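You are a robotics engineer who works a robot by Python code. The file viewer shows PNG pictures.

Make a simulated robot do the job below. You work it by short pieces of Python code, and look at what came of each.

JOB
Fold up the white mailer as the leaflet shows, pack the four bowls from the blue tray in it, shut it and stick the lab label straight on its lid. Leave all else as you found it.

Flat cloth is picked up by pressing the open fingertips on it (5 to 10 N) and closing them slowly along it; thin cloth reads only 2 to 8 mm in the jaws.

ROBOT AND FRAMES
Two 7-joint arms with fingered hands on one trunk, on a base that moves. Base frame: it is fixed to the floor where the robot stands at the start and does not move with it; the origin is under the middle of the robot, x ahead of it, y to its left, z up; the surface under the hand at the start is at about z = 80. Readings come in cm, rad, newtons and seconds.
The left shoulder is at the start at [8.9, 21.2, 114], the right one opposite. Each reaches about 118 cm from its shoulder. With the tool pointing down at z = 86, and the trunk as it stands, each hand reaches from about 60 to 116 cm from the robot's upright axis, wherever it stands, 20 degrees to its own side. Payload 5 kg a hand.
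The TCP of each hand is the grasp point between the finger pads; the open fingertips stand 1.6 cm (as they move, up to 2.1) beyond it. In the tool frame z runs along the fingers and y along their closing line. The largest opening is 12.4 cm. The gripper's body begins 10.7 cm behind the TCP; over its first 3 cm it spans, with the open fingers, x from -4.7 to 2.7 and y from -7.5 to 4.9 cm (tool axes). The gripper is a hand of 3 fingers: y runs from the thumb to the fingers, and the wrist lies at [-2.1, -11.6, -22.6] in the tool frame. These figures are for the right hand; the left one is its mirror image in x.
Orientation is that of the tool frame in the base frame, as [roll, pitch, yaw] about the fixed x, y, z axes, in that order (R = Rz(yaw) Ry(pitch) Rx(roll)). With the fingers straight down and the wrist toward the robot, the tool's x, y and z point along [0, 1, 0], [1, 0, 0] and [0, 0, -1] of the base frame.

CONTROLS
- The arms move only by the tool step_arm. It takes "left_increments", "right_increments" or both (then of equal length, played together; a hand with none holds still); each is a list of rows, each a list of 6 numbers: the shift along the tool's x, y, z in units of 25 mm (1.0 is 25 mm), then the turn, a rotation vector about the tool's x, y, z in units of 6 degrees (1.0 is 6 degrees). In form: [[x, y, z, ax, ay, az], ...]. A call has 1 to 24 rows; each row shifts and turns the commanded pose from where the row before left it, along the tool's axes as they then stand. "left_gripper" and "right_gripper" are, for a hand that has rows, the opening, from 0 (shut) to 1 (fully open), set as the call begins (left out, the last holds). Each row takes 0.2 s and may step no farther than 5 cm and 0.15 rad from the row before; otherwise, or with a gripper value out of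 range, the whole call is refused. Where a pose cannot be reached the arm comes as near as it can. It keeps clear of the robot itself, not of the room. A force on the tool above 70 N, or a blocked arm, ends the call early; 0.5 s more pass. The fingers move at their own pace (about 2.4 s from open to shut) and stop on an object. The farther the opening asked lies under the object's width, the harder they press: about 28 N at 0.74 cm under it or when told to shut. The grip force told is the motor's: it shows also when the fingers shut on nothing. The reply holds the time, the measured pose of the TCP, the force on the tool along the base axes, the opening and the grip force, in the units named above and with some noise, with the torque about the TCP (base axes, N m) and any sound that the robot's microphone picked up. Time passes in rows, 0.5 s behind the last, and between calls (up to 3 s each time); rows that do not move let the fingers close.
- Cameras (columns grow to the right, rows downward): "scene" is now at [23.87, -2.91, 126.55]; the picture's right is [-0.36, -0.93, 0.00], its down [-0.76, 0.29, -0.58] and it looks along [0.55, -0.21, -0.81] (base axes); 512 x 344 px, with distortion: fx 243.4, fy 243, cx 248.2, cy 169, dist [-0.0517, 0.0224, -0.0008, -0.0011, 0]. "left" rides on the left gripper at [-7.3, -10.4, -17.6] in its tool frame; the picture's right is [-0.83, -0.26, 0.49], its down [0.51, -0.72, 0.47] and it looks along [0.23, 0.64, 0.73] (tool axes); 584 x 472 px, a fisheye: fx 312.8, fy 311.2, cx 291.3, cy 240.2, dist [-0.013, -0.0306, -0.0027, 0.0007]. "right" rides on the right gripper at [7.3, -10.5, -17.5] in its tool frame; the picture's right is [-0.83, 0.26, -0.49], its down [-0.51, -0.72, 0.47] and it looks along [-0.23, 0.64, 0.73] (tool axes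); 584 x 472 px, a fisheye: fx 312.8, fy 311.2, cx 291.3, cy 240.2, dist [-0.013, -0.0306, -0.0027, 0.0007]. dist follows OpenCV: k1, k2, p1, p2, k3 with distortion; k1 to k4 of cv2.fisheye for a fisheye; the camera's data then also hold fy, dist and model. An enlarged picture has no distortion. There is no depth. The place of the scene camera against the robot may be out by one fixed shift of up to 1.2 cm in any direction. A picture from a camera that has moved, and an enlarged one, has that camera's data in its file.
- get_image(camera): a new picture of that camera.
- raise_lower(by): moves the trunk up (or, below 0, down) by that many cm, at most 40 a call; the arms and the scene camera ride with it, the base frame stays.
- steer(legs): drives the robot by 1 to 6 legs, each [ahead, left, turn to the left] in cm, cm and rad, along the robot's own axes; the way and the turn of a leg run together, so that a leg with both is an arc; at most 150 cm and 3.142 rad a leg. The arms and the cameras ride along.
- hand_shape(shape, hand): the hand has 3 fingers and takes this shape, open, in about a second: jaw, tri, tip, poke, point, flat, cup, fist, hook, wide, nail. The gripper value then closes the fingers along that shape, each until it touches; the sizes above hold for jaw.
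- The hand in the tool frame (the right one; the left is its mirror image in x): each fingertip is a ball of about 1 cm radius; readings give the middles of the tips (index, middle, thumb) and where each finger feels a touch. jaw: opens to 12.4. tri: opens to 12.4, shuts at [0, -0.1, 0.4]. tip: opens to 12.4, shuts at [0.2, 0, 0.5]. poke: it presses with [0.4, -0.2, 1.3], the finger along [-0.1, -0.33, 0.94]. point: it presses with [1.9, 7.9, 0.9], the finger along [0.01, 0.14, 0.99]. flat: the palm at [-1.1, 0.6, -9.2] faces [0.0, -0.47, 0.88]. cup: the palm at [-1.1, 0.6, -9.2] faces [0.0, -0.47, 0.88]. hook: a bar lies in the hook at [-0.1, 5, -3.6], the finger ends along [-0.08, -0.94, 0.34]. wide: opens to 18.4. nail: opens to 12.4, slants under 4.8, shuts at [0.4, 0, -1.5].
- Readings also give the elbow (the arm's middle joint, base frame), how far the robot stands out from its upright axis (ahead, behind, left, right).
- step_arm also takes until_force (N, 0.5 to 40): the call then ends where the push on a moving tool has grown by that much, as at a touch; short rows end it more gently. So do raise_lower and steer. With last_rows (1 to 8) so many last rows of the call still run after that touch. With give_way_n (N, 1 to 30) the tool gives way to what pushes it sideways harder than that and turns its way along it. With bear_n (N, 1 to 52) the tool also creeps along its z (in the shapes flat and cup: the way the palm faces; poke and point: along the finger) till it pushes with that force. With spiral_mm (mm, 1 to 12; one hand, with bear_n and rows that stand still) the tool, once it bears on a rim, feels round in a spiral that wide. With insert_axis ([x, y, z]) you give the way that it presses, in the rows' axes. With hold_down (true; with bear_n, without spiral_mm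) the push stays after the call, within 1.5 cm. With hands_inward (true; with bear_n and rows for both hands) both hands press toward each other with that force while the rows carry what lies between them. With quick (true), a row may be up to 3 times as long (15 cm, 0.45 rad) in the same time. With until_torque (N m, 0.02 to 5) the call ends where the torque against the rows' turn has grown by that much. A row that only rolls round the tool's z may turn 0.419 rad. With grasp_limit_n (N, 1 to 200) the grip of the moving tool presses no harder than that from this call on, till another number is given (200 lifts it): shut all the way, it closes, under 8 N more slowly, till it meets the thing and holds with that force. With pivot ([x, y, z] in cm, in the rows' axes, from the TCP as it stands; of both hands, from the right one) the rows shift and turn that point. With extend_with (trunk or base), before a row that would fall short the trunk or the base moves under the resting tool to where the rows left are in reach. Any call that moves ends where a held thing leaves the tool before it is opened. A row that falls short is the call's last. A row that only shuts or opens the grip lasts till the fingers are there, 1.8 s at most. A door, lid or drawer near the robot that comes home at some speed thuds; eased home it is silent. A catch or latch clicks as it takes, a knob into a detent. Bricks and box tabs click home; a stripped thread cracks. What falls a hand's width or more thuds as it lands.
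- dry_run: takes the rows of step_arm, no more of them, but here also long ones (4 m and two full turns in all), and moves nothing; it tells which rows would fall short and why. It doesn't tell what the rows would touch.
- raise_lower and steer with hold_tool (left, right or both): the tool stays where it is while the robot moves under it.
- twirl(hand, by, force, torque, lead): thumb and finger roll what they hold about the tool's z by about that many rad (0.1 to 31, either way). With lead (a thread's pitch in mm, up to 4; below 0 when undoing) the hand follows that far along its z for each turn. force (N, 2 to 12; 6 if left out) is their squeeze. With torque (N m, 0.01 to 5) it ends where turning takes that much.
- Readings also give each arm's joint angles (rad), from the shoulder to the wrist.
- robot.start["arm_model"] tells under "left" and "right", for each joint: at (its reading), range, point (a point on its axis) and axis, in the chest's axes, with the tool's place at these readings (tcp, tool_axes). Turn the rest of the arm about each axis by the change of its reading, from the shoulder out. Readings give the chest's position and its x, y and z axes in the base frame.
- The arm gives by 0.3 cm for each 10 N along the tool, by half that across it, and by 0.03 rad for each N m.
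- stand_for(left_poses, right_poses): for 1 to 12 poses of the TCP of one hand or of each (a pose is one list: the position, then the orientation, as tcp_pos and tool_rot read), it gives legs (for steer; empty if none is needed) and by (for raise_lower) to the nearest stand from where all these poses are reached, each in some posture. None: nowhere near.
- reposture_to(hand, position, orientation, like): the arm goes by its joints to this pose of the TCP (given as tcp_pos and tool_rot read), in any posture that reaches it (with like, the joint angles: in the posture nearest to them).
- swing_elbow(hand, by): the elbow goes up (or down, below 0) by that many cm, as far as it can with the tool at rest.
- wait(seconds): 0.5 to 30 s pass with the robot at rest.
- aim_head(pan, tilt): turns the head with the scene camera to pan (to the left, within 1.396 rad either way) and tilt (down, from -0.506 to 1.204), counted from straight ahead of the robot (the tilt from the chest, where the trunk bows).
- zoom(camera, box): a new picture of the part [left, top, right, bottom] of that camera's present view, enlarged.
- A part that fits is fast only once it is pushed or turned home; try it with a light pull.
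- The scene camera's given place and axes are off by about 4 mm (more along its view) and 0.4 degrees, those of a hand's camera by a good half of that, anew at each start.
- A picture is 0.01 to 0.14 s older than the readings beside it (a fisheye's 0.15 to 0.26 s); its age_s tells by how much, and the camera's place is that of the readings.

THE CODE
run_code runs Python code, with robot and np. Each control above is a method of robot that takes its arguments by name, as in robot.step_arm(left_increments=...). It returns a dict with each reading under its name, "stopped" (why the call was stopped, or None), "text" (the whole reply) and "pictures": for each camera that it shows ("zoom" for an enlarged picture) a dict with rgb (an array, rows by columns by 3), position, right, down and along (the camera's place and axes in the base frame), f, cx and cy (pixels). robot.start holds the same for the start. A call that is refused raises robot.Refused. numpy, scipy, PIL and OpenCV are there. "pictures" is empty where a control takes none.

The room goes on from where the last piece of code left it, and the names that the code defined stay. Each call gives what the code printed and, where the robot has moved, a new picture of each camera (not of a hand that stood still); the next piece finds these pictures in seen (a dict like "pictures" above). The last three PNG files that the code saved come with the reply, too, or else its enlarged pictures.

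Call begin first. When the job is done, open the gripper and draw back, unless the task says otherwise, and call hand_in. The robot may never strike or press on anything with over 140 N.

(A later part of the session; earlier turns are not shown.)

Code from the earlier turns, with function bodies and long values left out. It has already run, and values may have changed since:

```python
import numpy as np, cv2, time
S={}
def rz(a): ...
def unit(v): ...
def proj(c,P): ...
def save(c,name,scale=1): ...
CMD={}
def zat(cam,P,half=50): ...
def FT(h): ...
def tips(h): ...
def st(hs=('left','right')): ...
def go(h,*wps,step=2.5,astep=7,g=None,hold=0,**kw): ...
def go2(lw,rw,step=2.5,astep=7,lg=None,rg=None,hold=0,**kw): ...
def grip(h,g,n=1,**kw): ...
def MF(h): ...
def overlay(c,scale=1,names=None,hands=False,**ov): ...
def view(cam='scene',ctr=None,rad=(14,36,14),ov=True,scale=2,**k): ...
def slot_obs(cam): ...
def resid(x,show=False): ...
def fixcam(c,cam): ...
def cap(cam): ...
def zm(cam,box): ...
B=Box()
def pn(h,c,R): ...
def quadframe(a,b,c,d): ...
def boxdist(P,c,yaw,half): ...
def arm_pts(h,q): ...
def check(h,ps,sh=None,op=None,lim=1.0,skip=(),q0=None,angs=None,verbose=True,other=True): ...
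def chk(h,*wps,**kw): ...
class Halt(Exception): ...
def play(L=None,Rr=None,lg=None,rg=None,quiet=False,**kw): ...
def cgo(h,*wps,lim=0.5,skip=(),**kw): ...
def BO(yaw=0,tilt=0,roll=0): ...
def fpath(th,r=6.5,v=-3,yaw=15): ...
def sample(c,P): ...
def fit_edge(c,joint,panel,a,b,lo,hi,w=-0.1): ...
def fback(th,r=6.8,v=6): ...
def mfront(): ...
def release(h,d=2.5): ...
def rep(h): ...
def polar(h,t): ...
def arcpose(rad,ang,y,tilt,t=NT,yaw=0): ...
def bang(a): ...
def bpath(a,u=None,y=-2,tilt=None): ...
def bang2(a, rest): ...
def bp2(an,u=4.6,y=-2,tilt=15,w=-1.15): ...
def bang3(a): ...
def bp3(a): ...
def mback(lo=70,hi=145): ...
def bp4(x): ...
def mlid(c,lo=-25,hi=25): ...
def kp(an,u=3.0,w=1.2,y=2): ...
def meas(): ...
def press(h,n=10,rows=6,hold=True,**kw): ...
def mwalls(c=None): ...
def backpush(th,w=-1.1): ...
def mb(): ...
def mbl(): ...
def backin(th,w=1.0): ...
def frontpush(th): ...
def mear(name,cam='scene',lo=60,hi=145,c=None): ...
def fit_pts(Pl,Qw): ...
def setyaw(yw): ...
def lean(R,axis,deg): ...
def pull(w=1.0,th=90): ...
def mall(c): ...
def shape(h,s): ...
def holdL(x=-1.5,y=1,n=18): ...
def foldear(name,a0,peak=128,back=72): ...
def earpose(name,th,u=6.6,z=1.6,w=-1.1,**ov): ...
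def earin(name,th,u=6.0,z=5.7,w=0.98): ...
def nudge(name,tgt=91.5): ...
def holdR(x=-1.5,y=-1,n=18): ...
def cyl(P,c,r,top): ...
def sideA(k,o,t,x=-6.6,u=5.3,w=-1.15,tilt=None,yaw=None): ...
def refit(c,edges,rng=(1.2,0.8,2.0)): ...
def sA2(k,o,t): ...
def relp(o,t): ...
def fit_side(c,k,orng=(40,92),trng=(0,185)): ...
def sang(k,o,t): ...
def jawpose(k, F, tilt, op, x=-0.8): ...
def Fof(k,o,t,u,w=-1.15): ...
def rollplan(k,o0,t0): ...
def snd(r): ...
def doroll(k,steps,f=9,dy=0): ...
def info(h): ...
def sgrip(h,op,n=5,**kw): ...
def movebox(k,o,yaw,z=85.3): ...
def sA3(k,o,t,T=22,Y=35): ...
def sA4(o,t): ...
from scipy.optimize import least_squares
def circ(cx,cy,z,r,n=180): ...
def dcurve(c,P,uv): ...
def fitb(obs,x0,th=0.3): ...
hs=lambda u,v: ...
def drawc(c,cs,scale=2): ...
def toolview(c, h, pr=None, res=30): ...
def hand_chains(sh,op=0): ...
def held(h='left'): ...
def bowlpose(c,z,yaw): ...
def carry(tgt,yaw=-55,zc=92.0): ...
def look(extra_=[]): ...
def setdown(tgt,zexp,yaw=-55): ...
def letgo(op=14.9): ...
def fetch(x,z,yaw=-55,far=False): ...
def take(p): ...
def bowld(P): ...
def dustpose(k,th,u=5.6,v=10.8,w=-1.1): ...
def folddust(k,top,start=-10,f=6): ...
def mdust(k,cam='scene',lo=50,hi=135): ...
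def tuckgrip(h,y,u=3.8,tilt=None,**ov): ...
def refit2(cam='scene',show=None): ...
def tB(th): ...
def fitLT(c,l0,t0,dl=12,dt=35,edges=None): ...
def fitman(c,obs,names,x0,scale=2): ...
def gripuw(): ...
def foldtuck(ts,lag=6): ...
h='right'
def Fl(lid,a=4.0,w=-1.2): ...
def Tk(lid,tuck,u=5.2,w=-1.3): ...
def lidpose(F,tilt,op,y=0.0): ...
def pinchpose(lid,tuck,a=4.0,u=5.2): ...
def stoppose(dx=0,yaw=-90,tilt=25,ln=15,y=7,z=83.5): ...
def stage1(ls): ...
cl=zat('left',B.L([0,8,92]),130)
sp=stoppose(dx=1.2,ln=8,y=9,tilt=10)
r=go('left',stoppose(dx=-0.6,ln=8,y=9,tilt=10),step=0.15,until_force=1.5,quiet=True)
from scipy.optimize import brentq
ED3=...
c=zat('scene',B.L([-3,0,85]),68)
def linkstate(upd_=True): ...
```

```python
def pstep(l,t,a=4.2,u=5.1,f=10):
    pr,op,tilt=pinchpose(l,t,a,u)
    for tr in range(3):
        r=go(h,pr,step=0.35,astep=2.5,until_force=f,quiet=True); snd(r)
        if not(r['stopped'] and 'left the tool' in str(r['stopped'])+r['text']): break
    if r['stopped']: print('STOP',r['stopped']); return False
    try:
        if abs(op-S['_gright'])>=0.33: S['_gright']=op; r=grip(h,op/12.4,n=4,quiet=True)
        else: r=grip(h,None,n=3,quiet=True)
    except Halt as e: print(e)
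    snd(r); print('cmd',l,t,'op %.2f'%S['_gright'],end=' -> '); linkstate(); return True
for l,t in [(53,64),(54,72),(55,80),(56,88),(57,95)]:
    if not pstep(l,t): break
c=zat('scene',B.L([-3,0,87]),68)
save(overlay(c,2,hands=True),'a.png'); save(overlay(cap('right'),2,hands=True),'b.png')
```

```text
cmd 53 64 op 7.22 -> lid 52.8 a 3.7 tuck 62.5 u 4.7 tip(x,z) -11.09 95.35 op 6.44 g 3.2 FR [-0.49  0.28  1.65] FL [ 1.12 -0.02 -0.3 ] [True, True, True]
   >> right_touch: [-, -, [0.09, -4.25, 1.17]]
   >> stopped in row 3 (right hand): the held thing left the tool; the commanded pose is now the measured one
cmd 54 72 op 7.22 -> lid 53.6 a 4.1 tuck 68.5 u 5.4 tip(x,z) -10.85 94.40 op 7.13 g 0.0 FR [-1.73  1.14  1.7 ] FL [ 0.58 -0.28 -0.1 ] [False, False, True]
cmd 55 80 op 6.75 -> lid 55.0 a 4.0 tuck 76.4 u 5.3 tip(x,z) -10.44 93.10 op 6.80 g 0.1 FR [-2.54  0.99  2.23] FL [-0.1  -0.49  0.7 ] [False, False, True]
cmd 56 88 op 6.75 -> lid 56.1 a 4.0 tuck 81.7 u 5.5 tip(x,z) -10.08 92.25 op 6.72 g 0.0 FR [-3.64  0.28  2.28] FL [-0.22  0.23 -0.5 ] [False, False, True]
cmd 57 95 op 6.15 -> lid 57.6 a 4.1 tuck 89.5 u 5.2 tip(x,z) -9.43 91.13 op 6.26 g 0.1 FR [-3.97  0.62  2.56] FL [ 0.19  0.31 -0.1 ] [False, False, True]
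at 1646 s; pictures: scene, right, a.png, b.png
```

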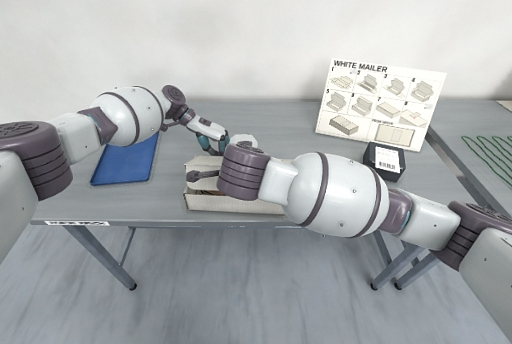

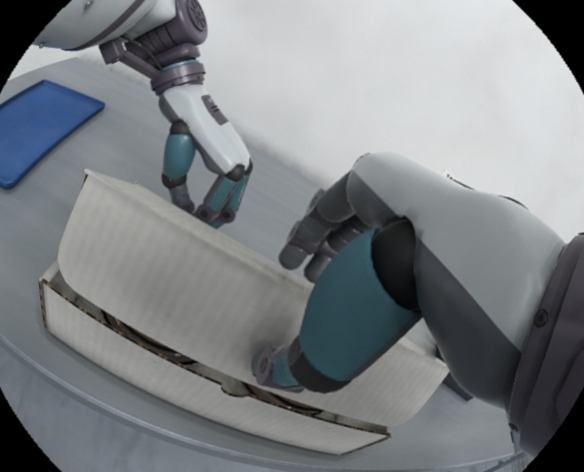

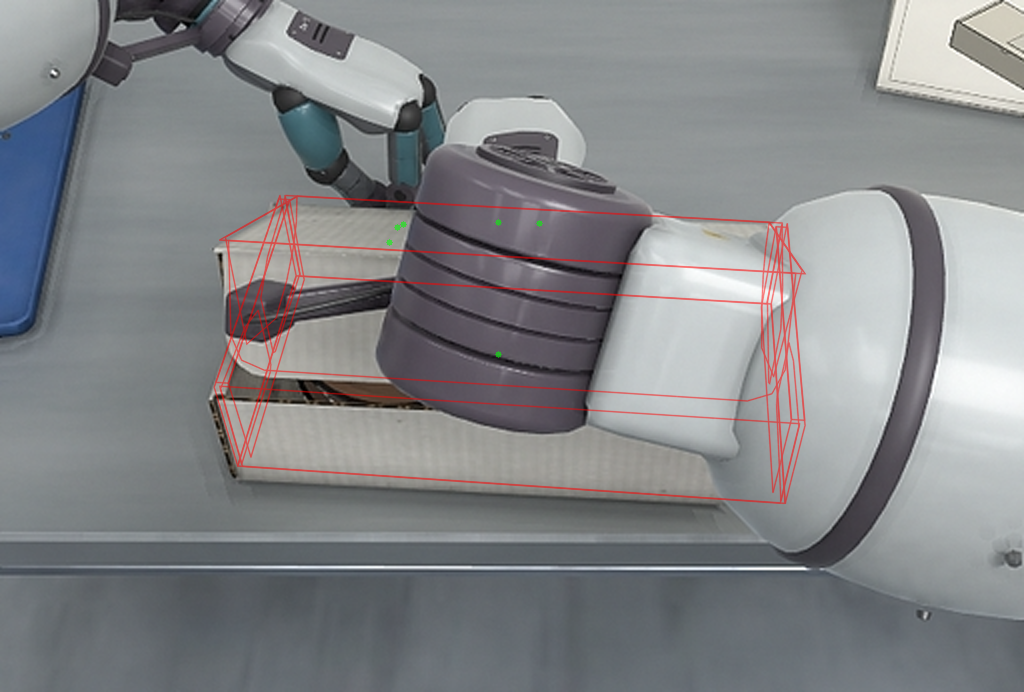

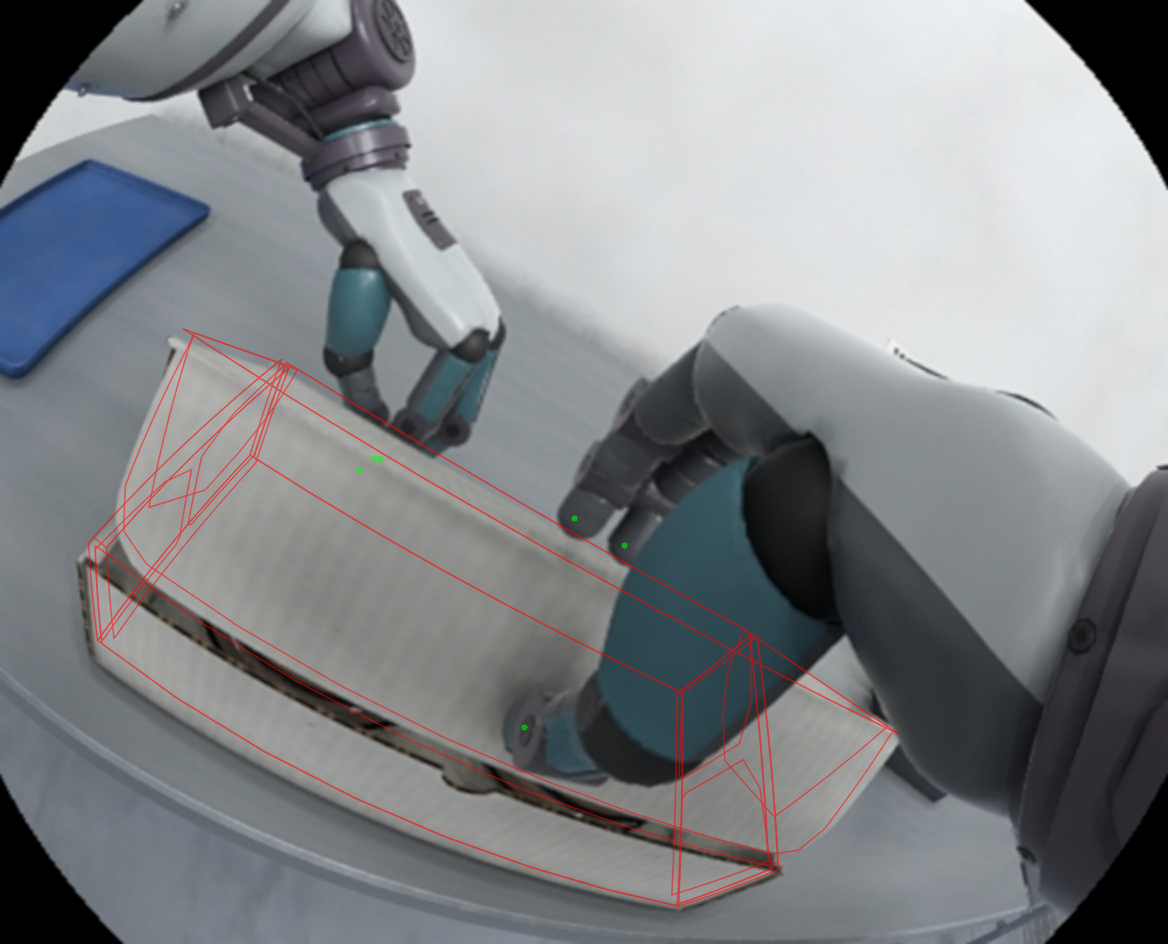

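```python
st()
print(B.loc(tips('left')[0]),S.get('left_touch'))
cr=zat('right',B.L([-8,3,88]),200)
o0=B.o.copy(); y0=B.yaw
refit(cr,ED3,rng=(1.2,0.8,2.5))
linkstate()
save(overlay(cr,2,hands=True),'b.png')
c=zat('scene',B.L([-8,14,87]),30); save(overlay(c,2,hands=True),'a.png')
save(overlay(cap('left'),2,hands=True),'c.png')
```

```text
L p [ 5.4  13.35 83.71] F [ 0.21  0.29 -0.1 ] op 0.0 g 28.0 dcmd [ 0.08 -0.11 -0.09] 0.1deg mar 0.50 el [-29.  40. 116.]
R p [-10.57   4.7   94.98] F [-2.83  1.3   1.2 ] op 6.26 g 0.1 dcmd [ 0.18 -0.12  0.05] 0.3deg mar 0.32 el [-37. -38. 104.]
[ 8.91 10.06 83.58] None
refit [-30.93  -0.3   -0.     0.75] [-5.8   4.15 80.2 ] -4.25
lid 56.8 a 4.3 tuck 93.1 u 5.2 tip(x,z) -9.01 91.12 op 6.26 g 0.1 FR [-3.96  0.67  2.56] FL [ 0.19  0.31 -0.1 ] [False, False, True]
at 1646 s; pictures: b.png, a.png, c.png
```

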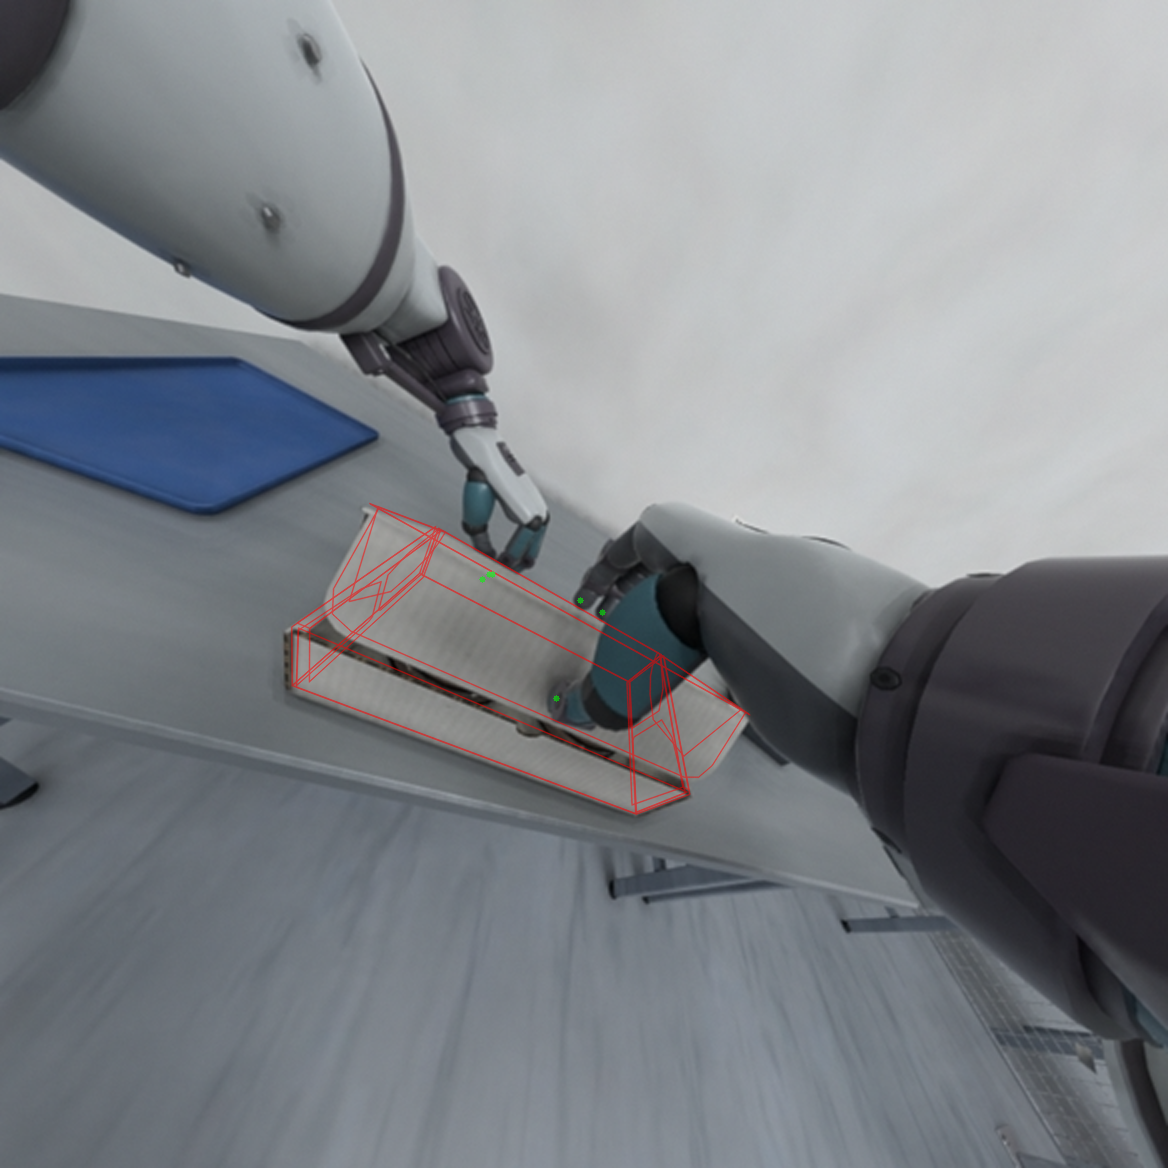

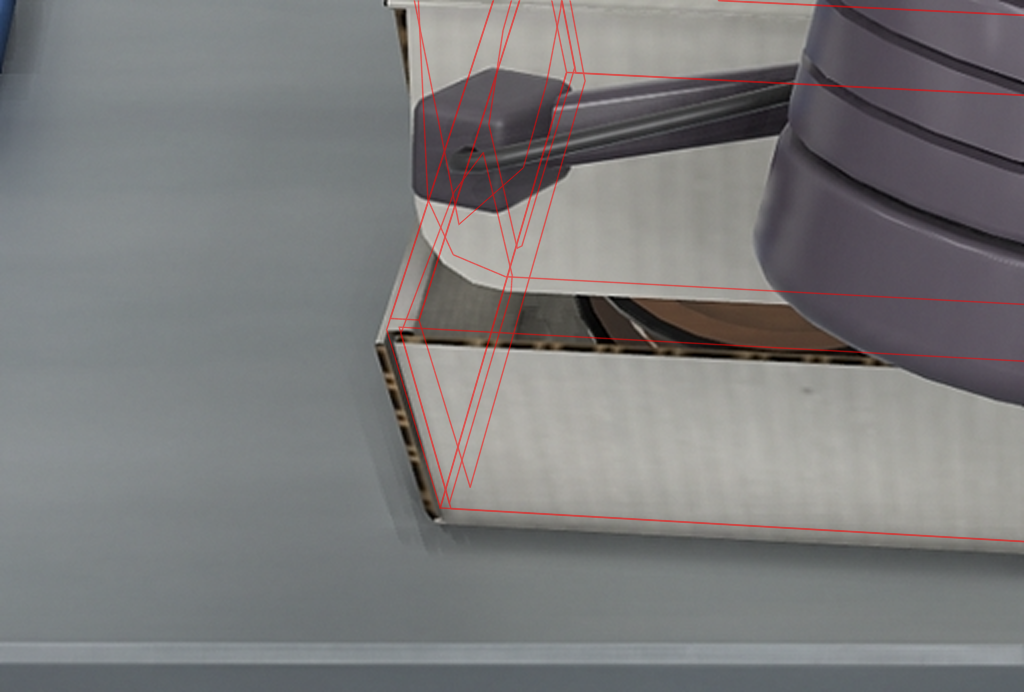

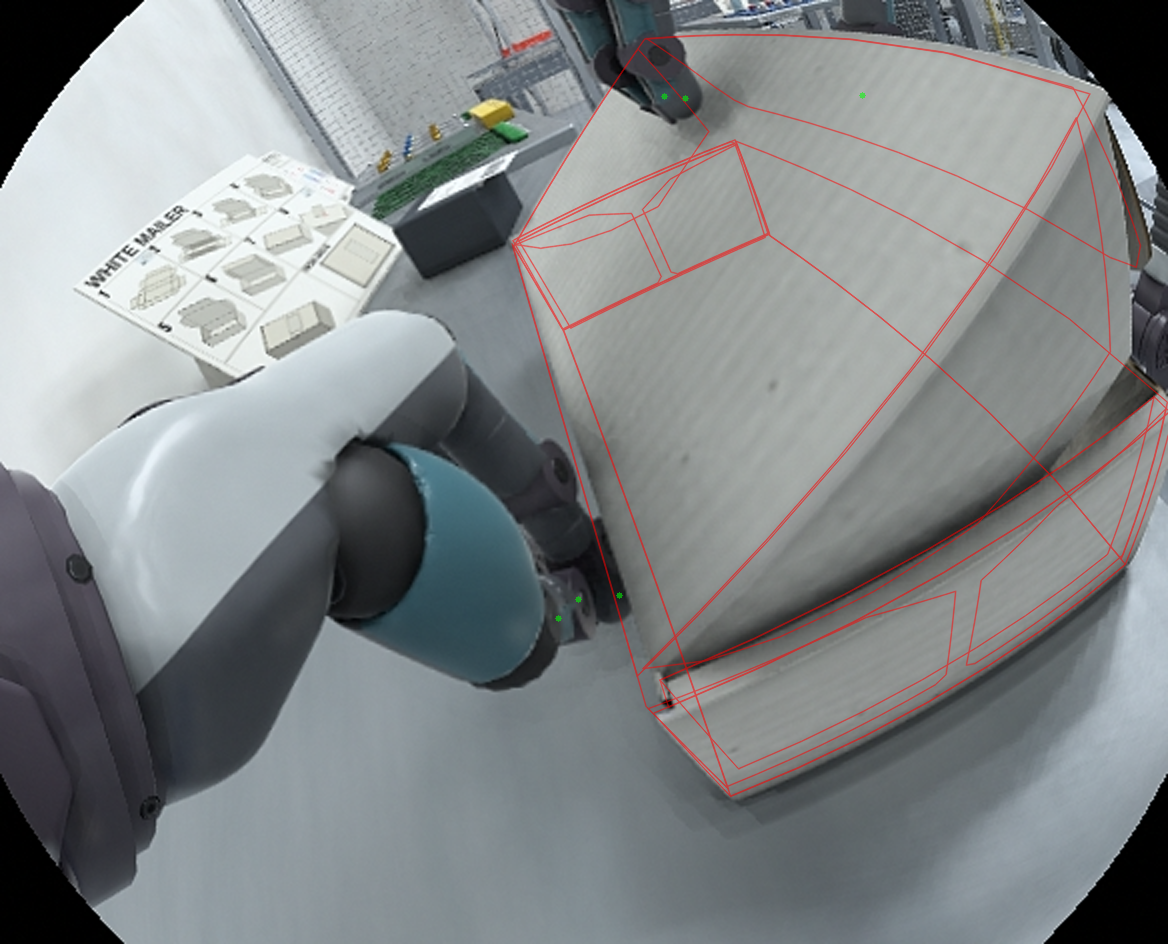

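```python
cr2=zat('right',B.L([-8,9,88]),85); cl2=cap('left')
def fitall(obs,edges,names=('lid','tuck')):
    o0=B.o.copy(); y0=B.yaw; a0=[B.a[n] for n in names]
    def f(x):
        B.o[:2]=o0[:2]+x[:2]; B.yaw=y0+x[2]; ov=dict(zip(names,x[3:])); out=[]
        for c,(n,u,v,w),uv in obs:
            P=B.pt(n,u,v,w,**ov); s=np.linalg.norm(P-c['position'])/c['f']/2
            out+=list((((proj(c,P)[0]+0.5)*2-0.5)-np.array(uv))*s)
        for c,(n,a,b,w),uv in edges:
            P=np.linspace(B.pt(n,*a,w,**ov),B.pt(n,*b,w,**ov),400); Q=(proj(c,P)+0.5)*2-0.5; d=Q-np.array(uv); i=np.argmin((d*d).sum(1)); i=min(i,398)
            t=unit(Q[i+1]-Q[i]); out.append((d[i,0]*t[1]-d[i,1]*t[0])*np.linalg.norm(P[i]-c['position'])/c['f']/2)
        return out
    s=least_squares(f,np.r_[0,0,0,a0],diff_step=None,x_scale=[.1,.1,.3]+[1]*len(names)); f(s.x); B.a.update({n:float(v) for n,v in zip(names,s.x[3:])})
    print(B.o,'%.2f'%B.yaw,s.x[3:].round(1),np.round(s.fun,2))
cs2=c
save(overlay(cr2,2,hands=True),'a.png'); save(cr2,'b.png',2)
```

```text
at 1646 s; pictures: a.png, b.png
```

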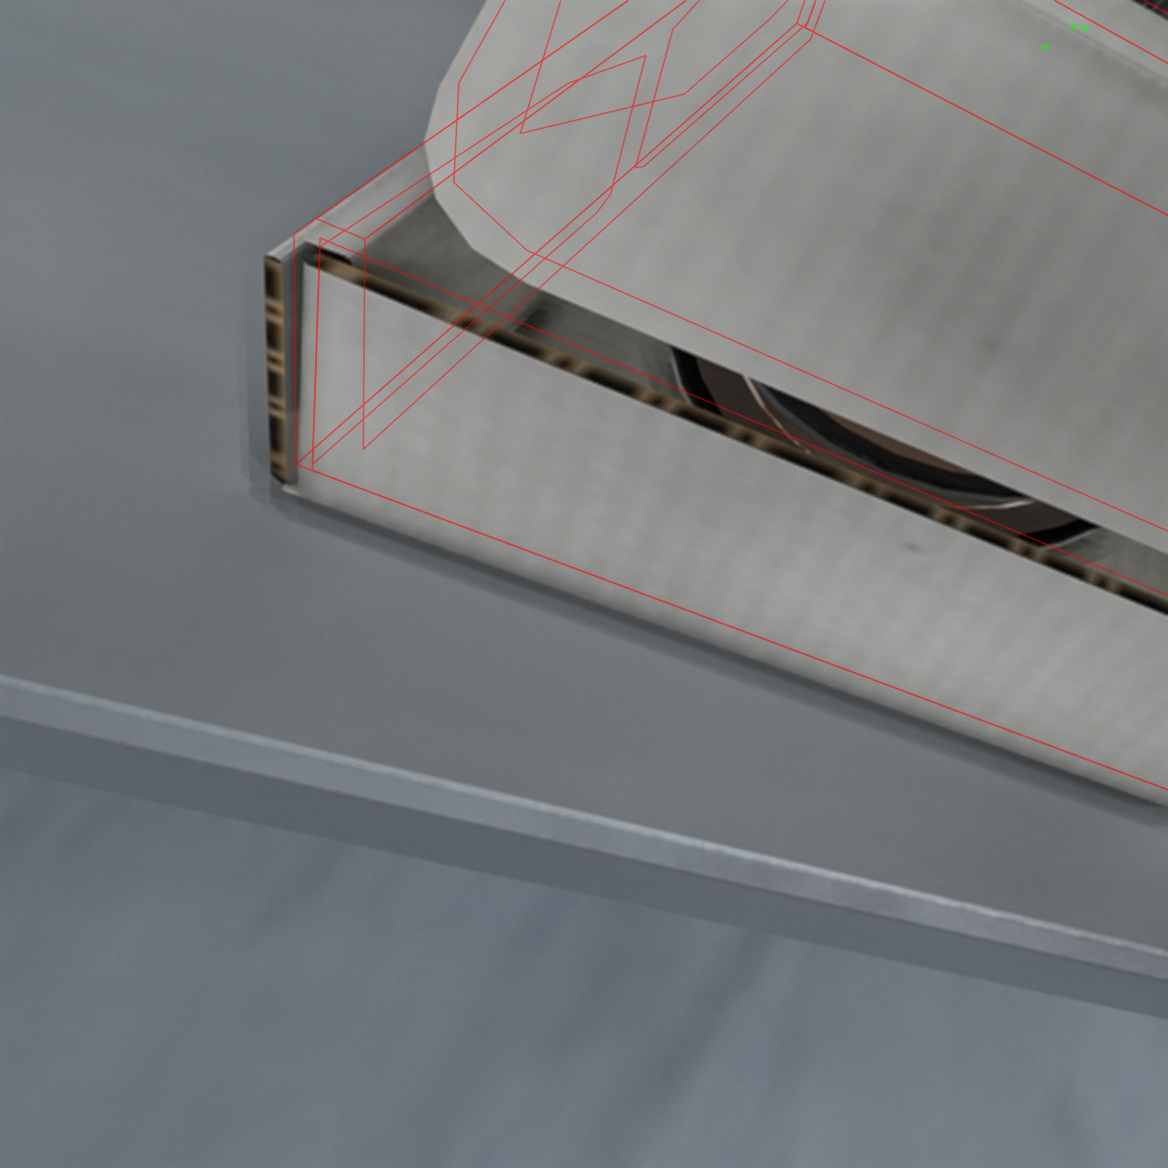

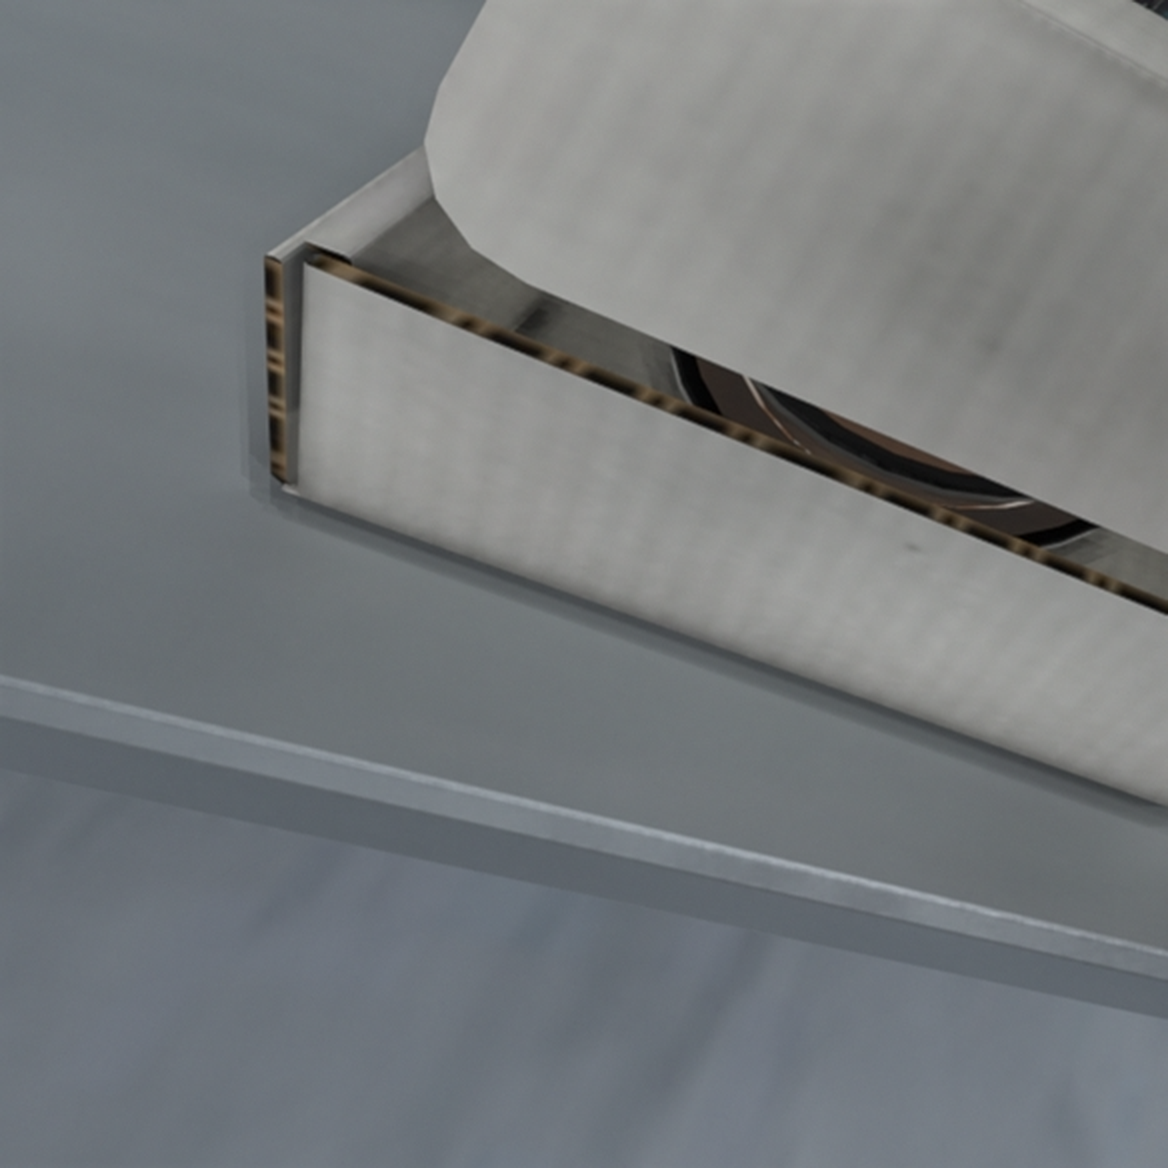

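```python
FW=('front',(7.85,-17),(7.85,17),-0.125); TT=('tuck',(7.25,-13.5),(7.25,13.5),-0.25)
obs=[(cr2,('outL',7.85,8.55,-0.125),(274,258)),(cs2,('outL',7.85,8.55,-0.125),(381,345)),(cl2,('lid',16.6,16.15,-0.25),(1106,93))]
edges=[(cr2,FW,(400,293)),(cr2,FW,(1100,580)),(cs2,FW,(500,345)),(cs2,FW,(850,358)),(cr2,TT,(600,313)),(cr2,TT,(1100,526)),(cs2,TT,(600,296)),(cs2,TT,(750,302)),(cr,FW,(660,781))]
fitall(obs,edges)
print('tip',B.loc(B.pt('tuck',7.25,0,-0.25)),'thumb',B.loc(tips('right')[2]),'fingers',B.loc(tips('right')[0]),B.loc(tips('right')[1]))
f=B.frames()['tuck']; T=tips('right')[2]; print('thumb u,w',(T-f[0])@f[1],(T-f[0])@f[3])
f=B.frames()['lid']; print('finger w',[(t-f[0])@f[3] for t in tips('right')[:2]])
```

```text
[-5.89  4.08 80.2 ] -3.55 [58.2 95.6] [-0.06 -0.11  0.09 -0.07 -0.13  0.02 -0.1  -0.01  0.02 -0.04 -0.   -0.07  0.06  0.07  0.02]
tip [-8.8  -0.   90.53] thumb [-8.74  0.53 93.36] fingers [-0.79  1.06 95.76] [-0.71 -1.27 95.72]
thumb u,w 4.704588011580824 -1.4836997554464466
finger w [np.float64(-1.495122474929904), np.float64(-1.503078472496516)]
at 1646 s; pictures: none, as the robot has not moved
```

```python
def tstate():
    # both angles from the thumb alone, assuming it has not slid on the tuck
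    T=tips('right')[2]
    def f(x): return (B.pt('tuck',UT,0,-1.45,lid=x[0],tuck=x[1])-T)@rz(B.yaw)[:,[0,2]]
    s=least_squares(f,[B.a['lid'],100]); tip=B.loc(B.pt('tuck',7.25,0,-0.25,lid=s.x[0],tuck=s.x[1]))
    B.a.update(lid=float(s.x[0]),tuck=float(s.x[1])); print('   thumb-based',s.x.round(1),'tip',tip.round(2),'thumb',B.loc(T).round(2))
UT=4.75
for l,t in [(59,101),(61,105.5),(63,106)]:
    if not pstep(l,t): break
    tstate()
cr2=zat('right',B.L([-8,9,88]),85); save(overlay(cr2,2),'a.png')
cs2=zat('scene',B.L([-8,14,87]),30); save(overlay(cs2,2),'b.png')
save(overlay(cap('right'),2,hands=True),'c.png')
```

```text
cmd 59 101 op 6.15 -> lid 58.2 a 4.1 tuck 97.0 u 5.4 tip(x,z) -8.66 90.45 op 6.16 g 0.1 FR [-2.4   0.62  1.68] FL [0.9  1.17 0.3 ] [False, False, True]
   thumb-based [60.2 98.1] tip [-8.61 -0.   89.79] thumb [-8.75 -0.03 92.56]
cmd 61 105.5 op 5.65 -> lid 61.0 a 4.1 tuck 101.3 u 5.2 tip(x,z) -8.26 89.38 op 5.77 g 0.0 FR [-3.45  0.33  1.99] FL [-0.48 -0.65  0.  ] [False, False, True]
   thumb-based [ 62.3 103.2] tip [-8.05 -0.   88.94] thumb [-8.54  0.05 91.67]
cmd 63 106 op 5.65 -> lid 62.9 a 4.1 tuck 102.3 u 5.0 tip(x,z) -8.17 88.79 op 5.62 g 0.1 FR [-3.71  0.23  1.95] FL [ 0.67 -0.03  0.2 ] [False, False, True]
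   thumb-based [ 63.5 104.5] tip [-7.91  0.   88.54] thumb [-8.52  0.12 91.25]
at 1653 s; pictures: scene, right, a.png, b.png, c.png
```

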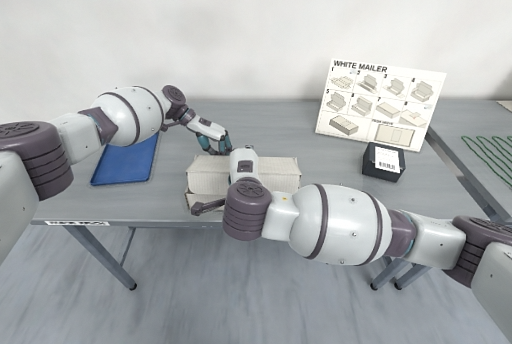

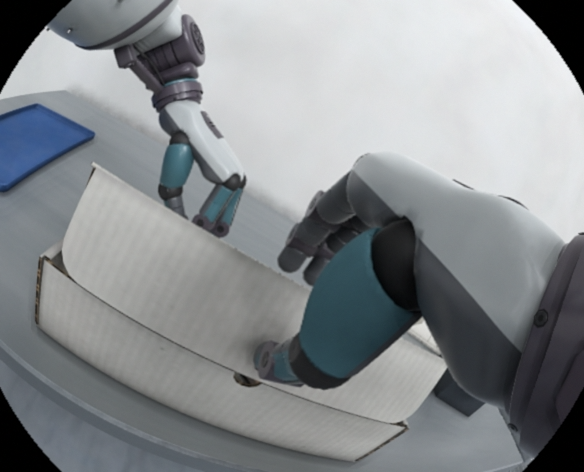

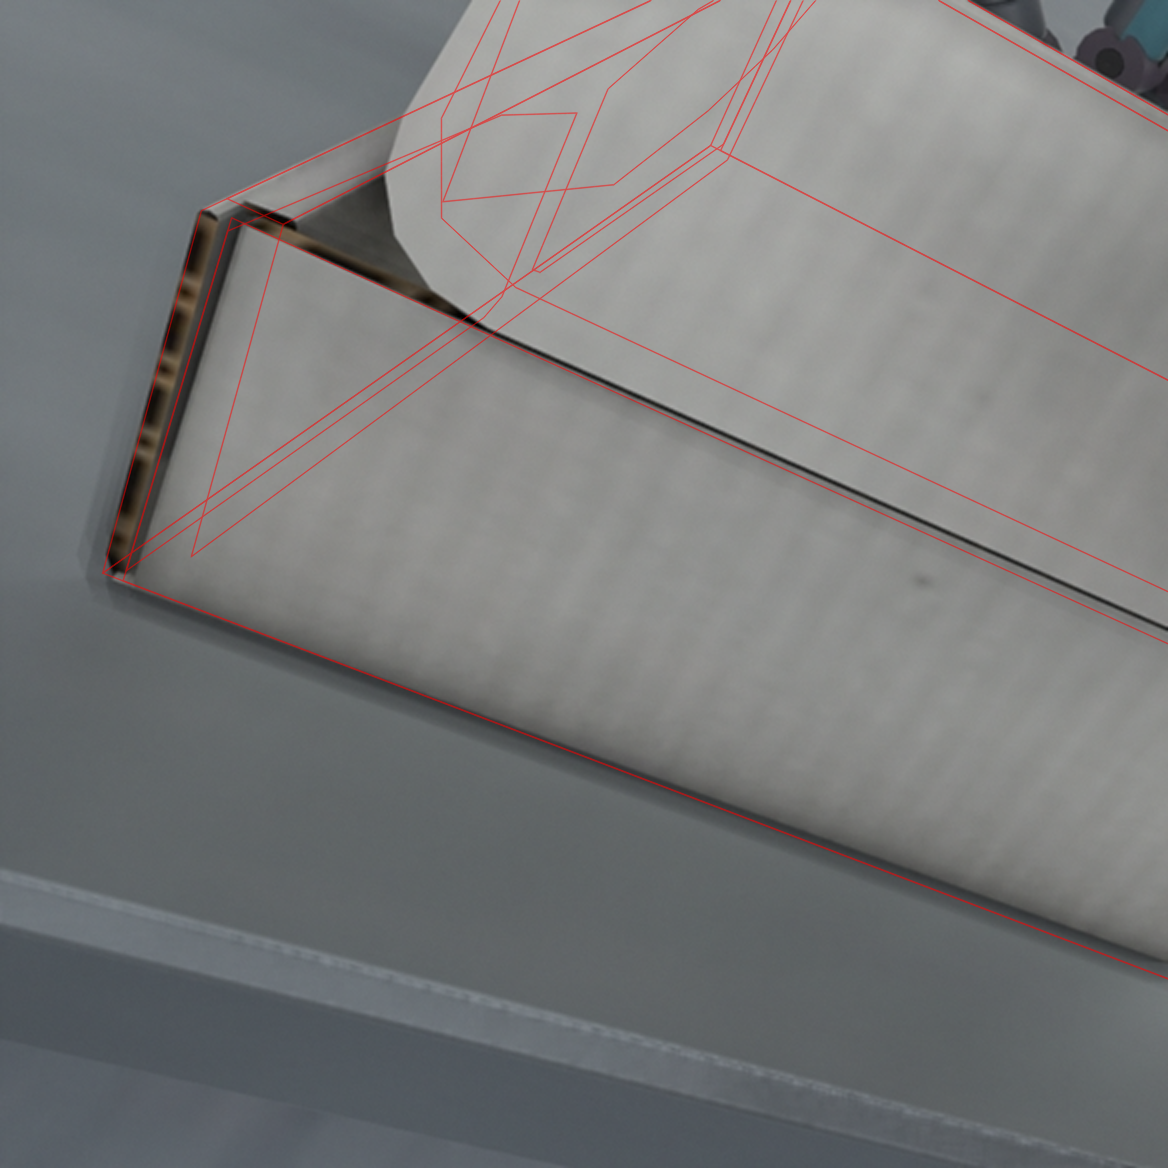

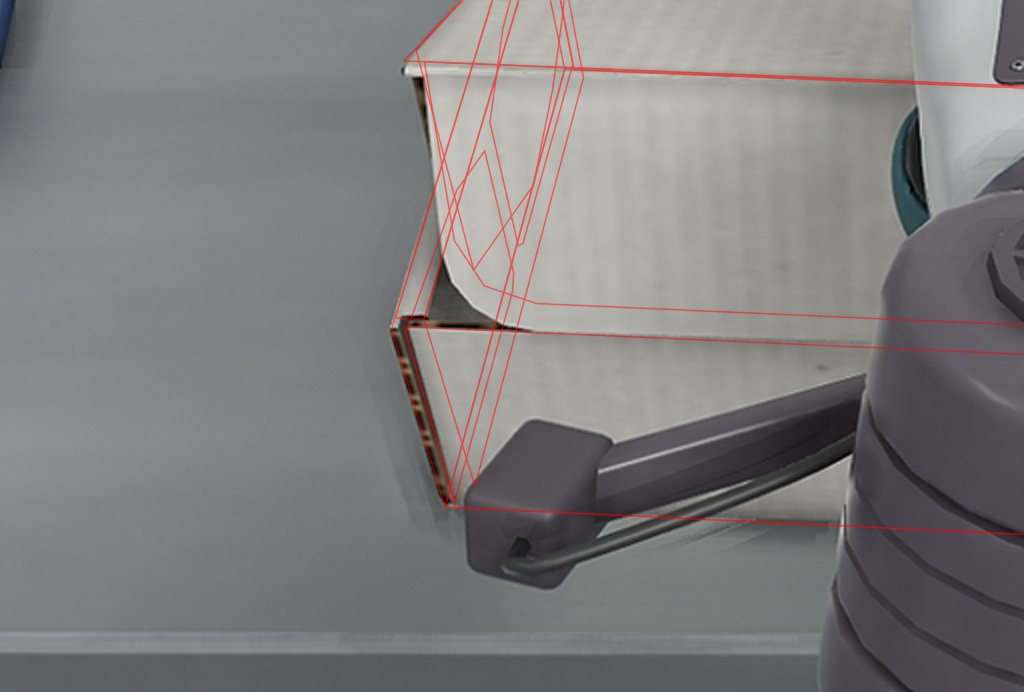

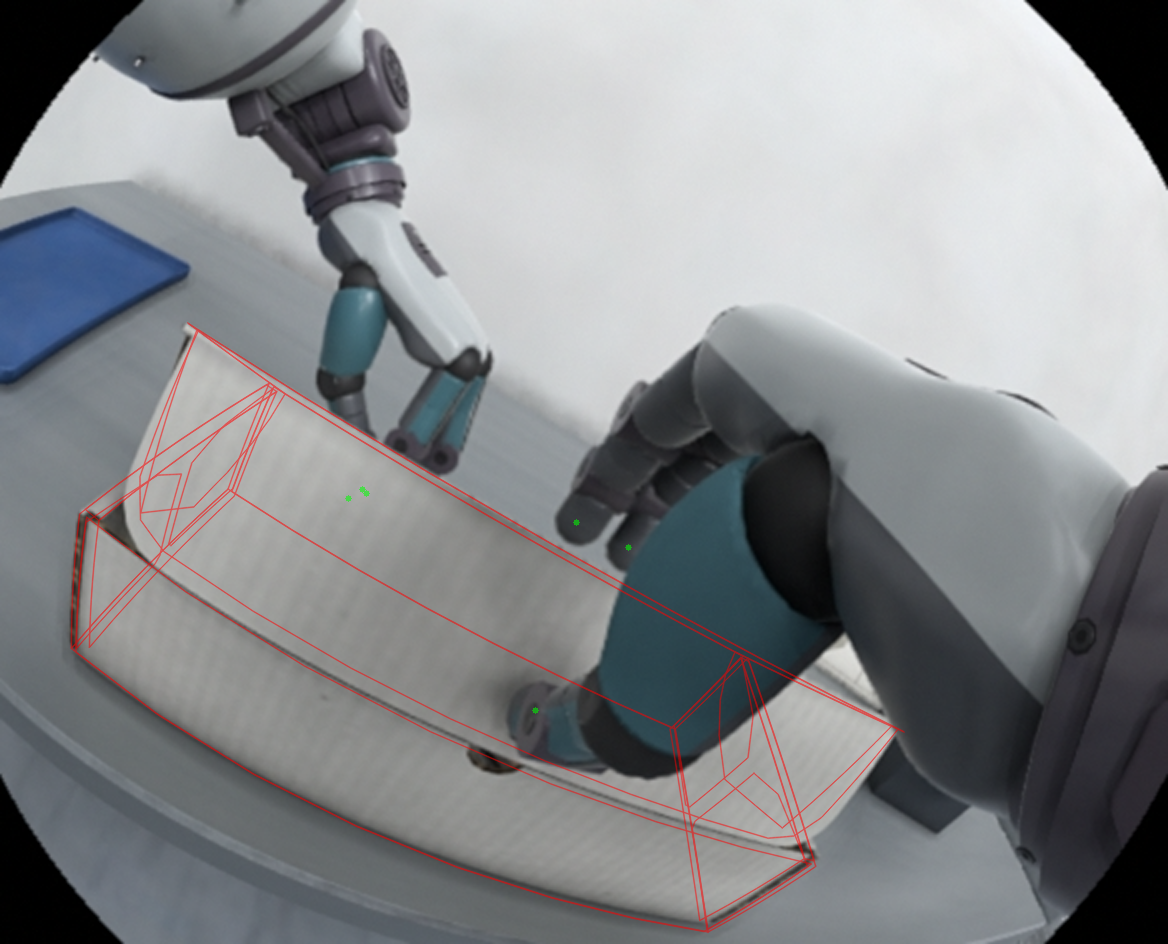

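```python
def shiftR(d,f=6):
    for tr in range(3):
        r=go(h,(CMD[h][0]+rz(B.yaw)@np.array(d,float),None),step=0.15,until_force=f,quiet=True); snd(r)
        if not(r['stopped'] and 'left the tool' in str(r['stopped'])+r['text']): break
    r2=go2([CMD['left']],[CMD['right']],hold=2,quiet=True); snd(r2)
    print(r['stopped'],'FR',rz(-B.yaw)@MF('right'),'FL',rz(-B.yaw)@MF('left'),'thumb',B.loc(tips('right')[2]).round(2),[x is not None for x in S.get('right_touch') or []],[x is not None for x in S.get('left_touch') or []])
def looktuck():
    global cr2,cr3
    cr2=zat('right',B.L([-8.4,11,88]),45); cr3=zat('right',B.L([-8.4,-12,88]),45); cs=zat('scene',B.L([-8.4,13,88]),15)
    a=np.asarray(cs['rgb']).astype(np.uint8); a=cv2.resize(a,(int(a.shape[1]*584/a.shape[0]),584))
    save(np.hstack([np.asarray(cr2['rgb']).astype(np.uint8),np.asarray(cr3['rgb']).astype(np.uint8),a[:,100:684]]),'a.png')
shiftR([0.3,0,0.15]); shiftR([0.3,0,0]); looktuck()
```

```text
None FR [-4.12  0.02  1.47] FL [ 1.14 -0.01 -0.07] thumb [-8.31  0.05 91.21] [False, False, True] [True, False, False]
None FR [-3.76 -0.05  1.66] FL [ 0.92 -0.03  0.27] thumb [-8.11  0.04 91.34] [False, False, True] [True, False, False]
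at 1656 s; pictures: scene, right, a.png
```

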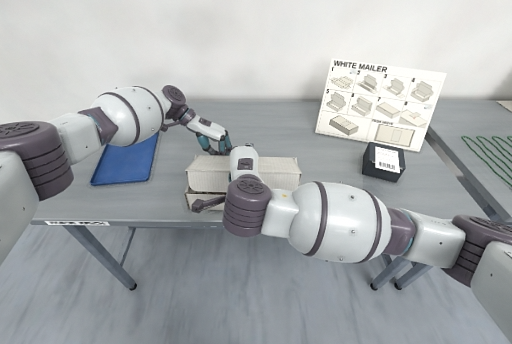

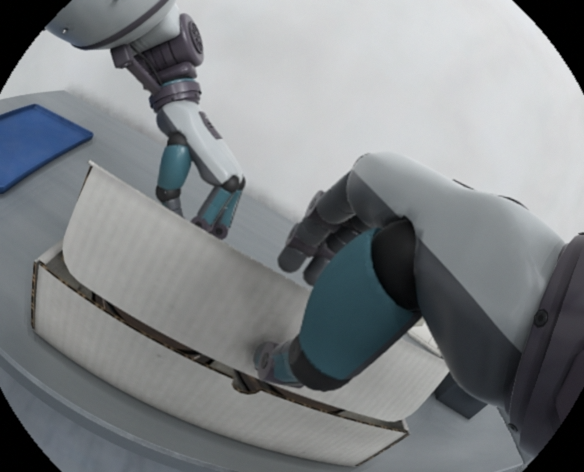

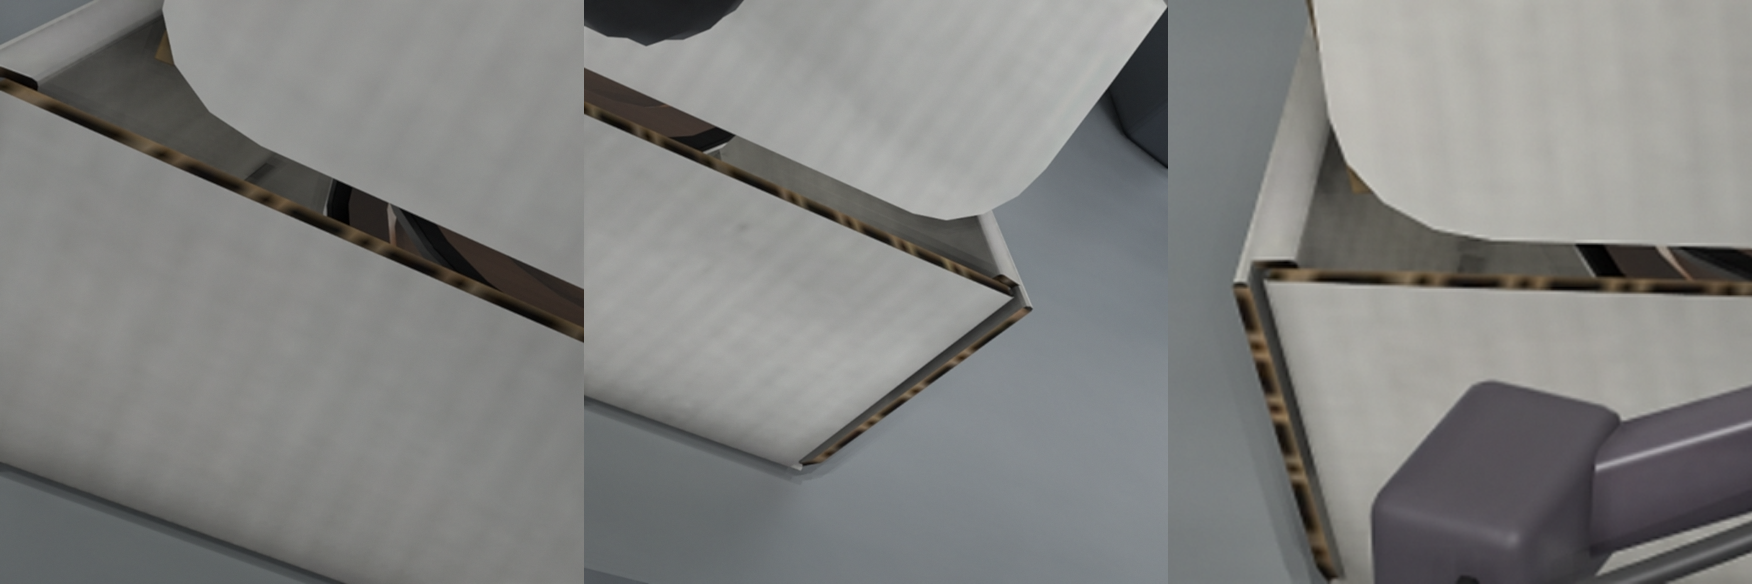

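```python
shiftR([0.0,0,-0.5],f=4); shiftR([-0.05,0,-0.5],f=4); shiftR([-0.1,0,-0.5],f=4); looktuck()
```

```text
None FR [-3.84 -0.32  1.42] FL [ 0.92  0.03 -0.23] thumb [-8.01  0.01 90.79] [False, False, True] [True, False, False]
None FR [-3.31 -0.48  1.38] FL [0.99 0.14 0.11] thumb [-8.04 -0.04 90.26] [False, False, True] [True, False, False]
None FR [-3.55 -0.13  1.57] FL [ 1.05 -0.41  0.02] thumb [-7.99  0.05 89.78] [False, False, True] [True, False, False]
at 1662 s; pictures: scene, right, a.png
```

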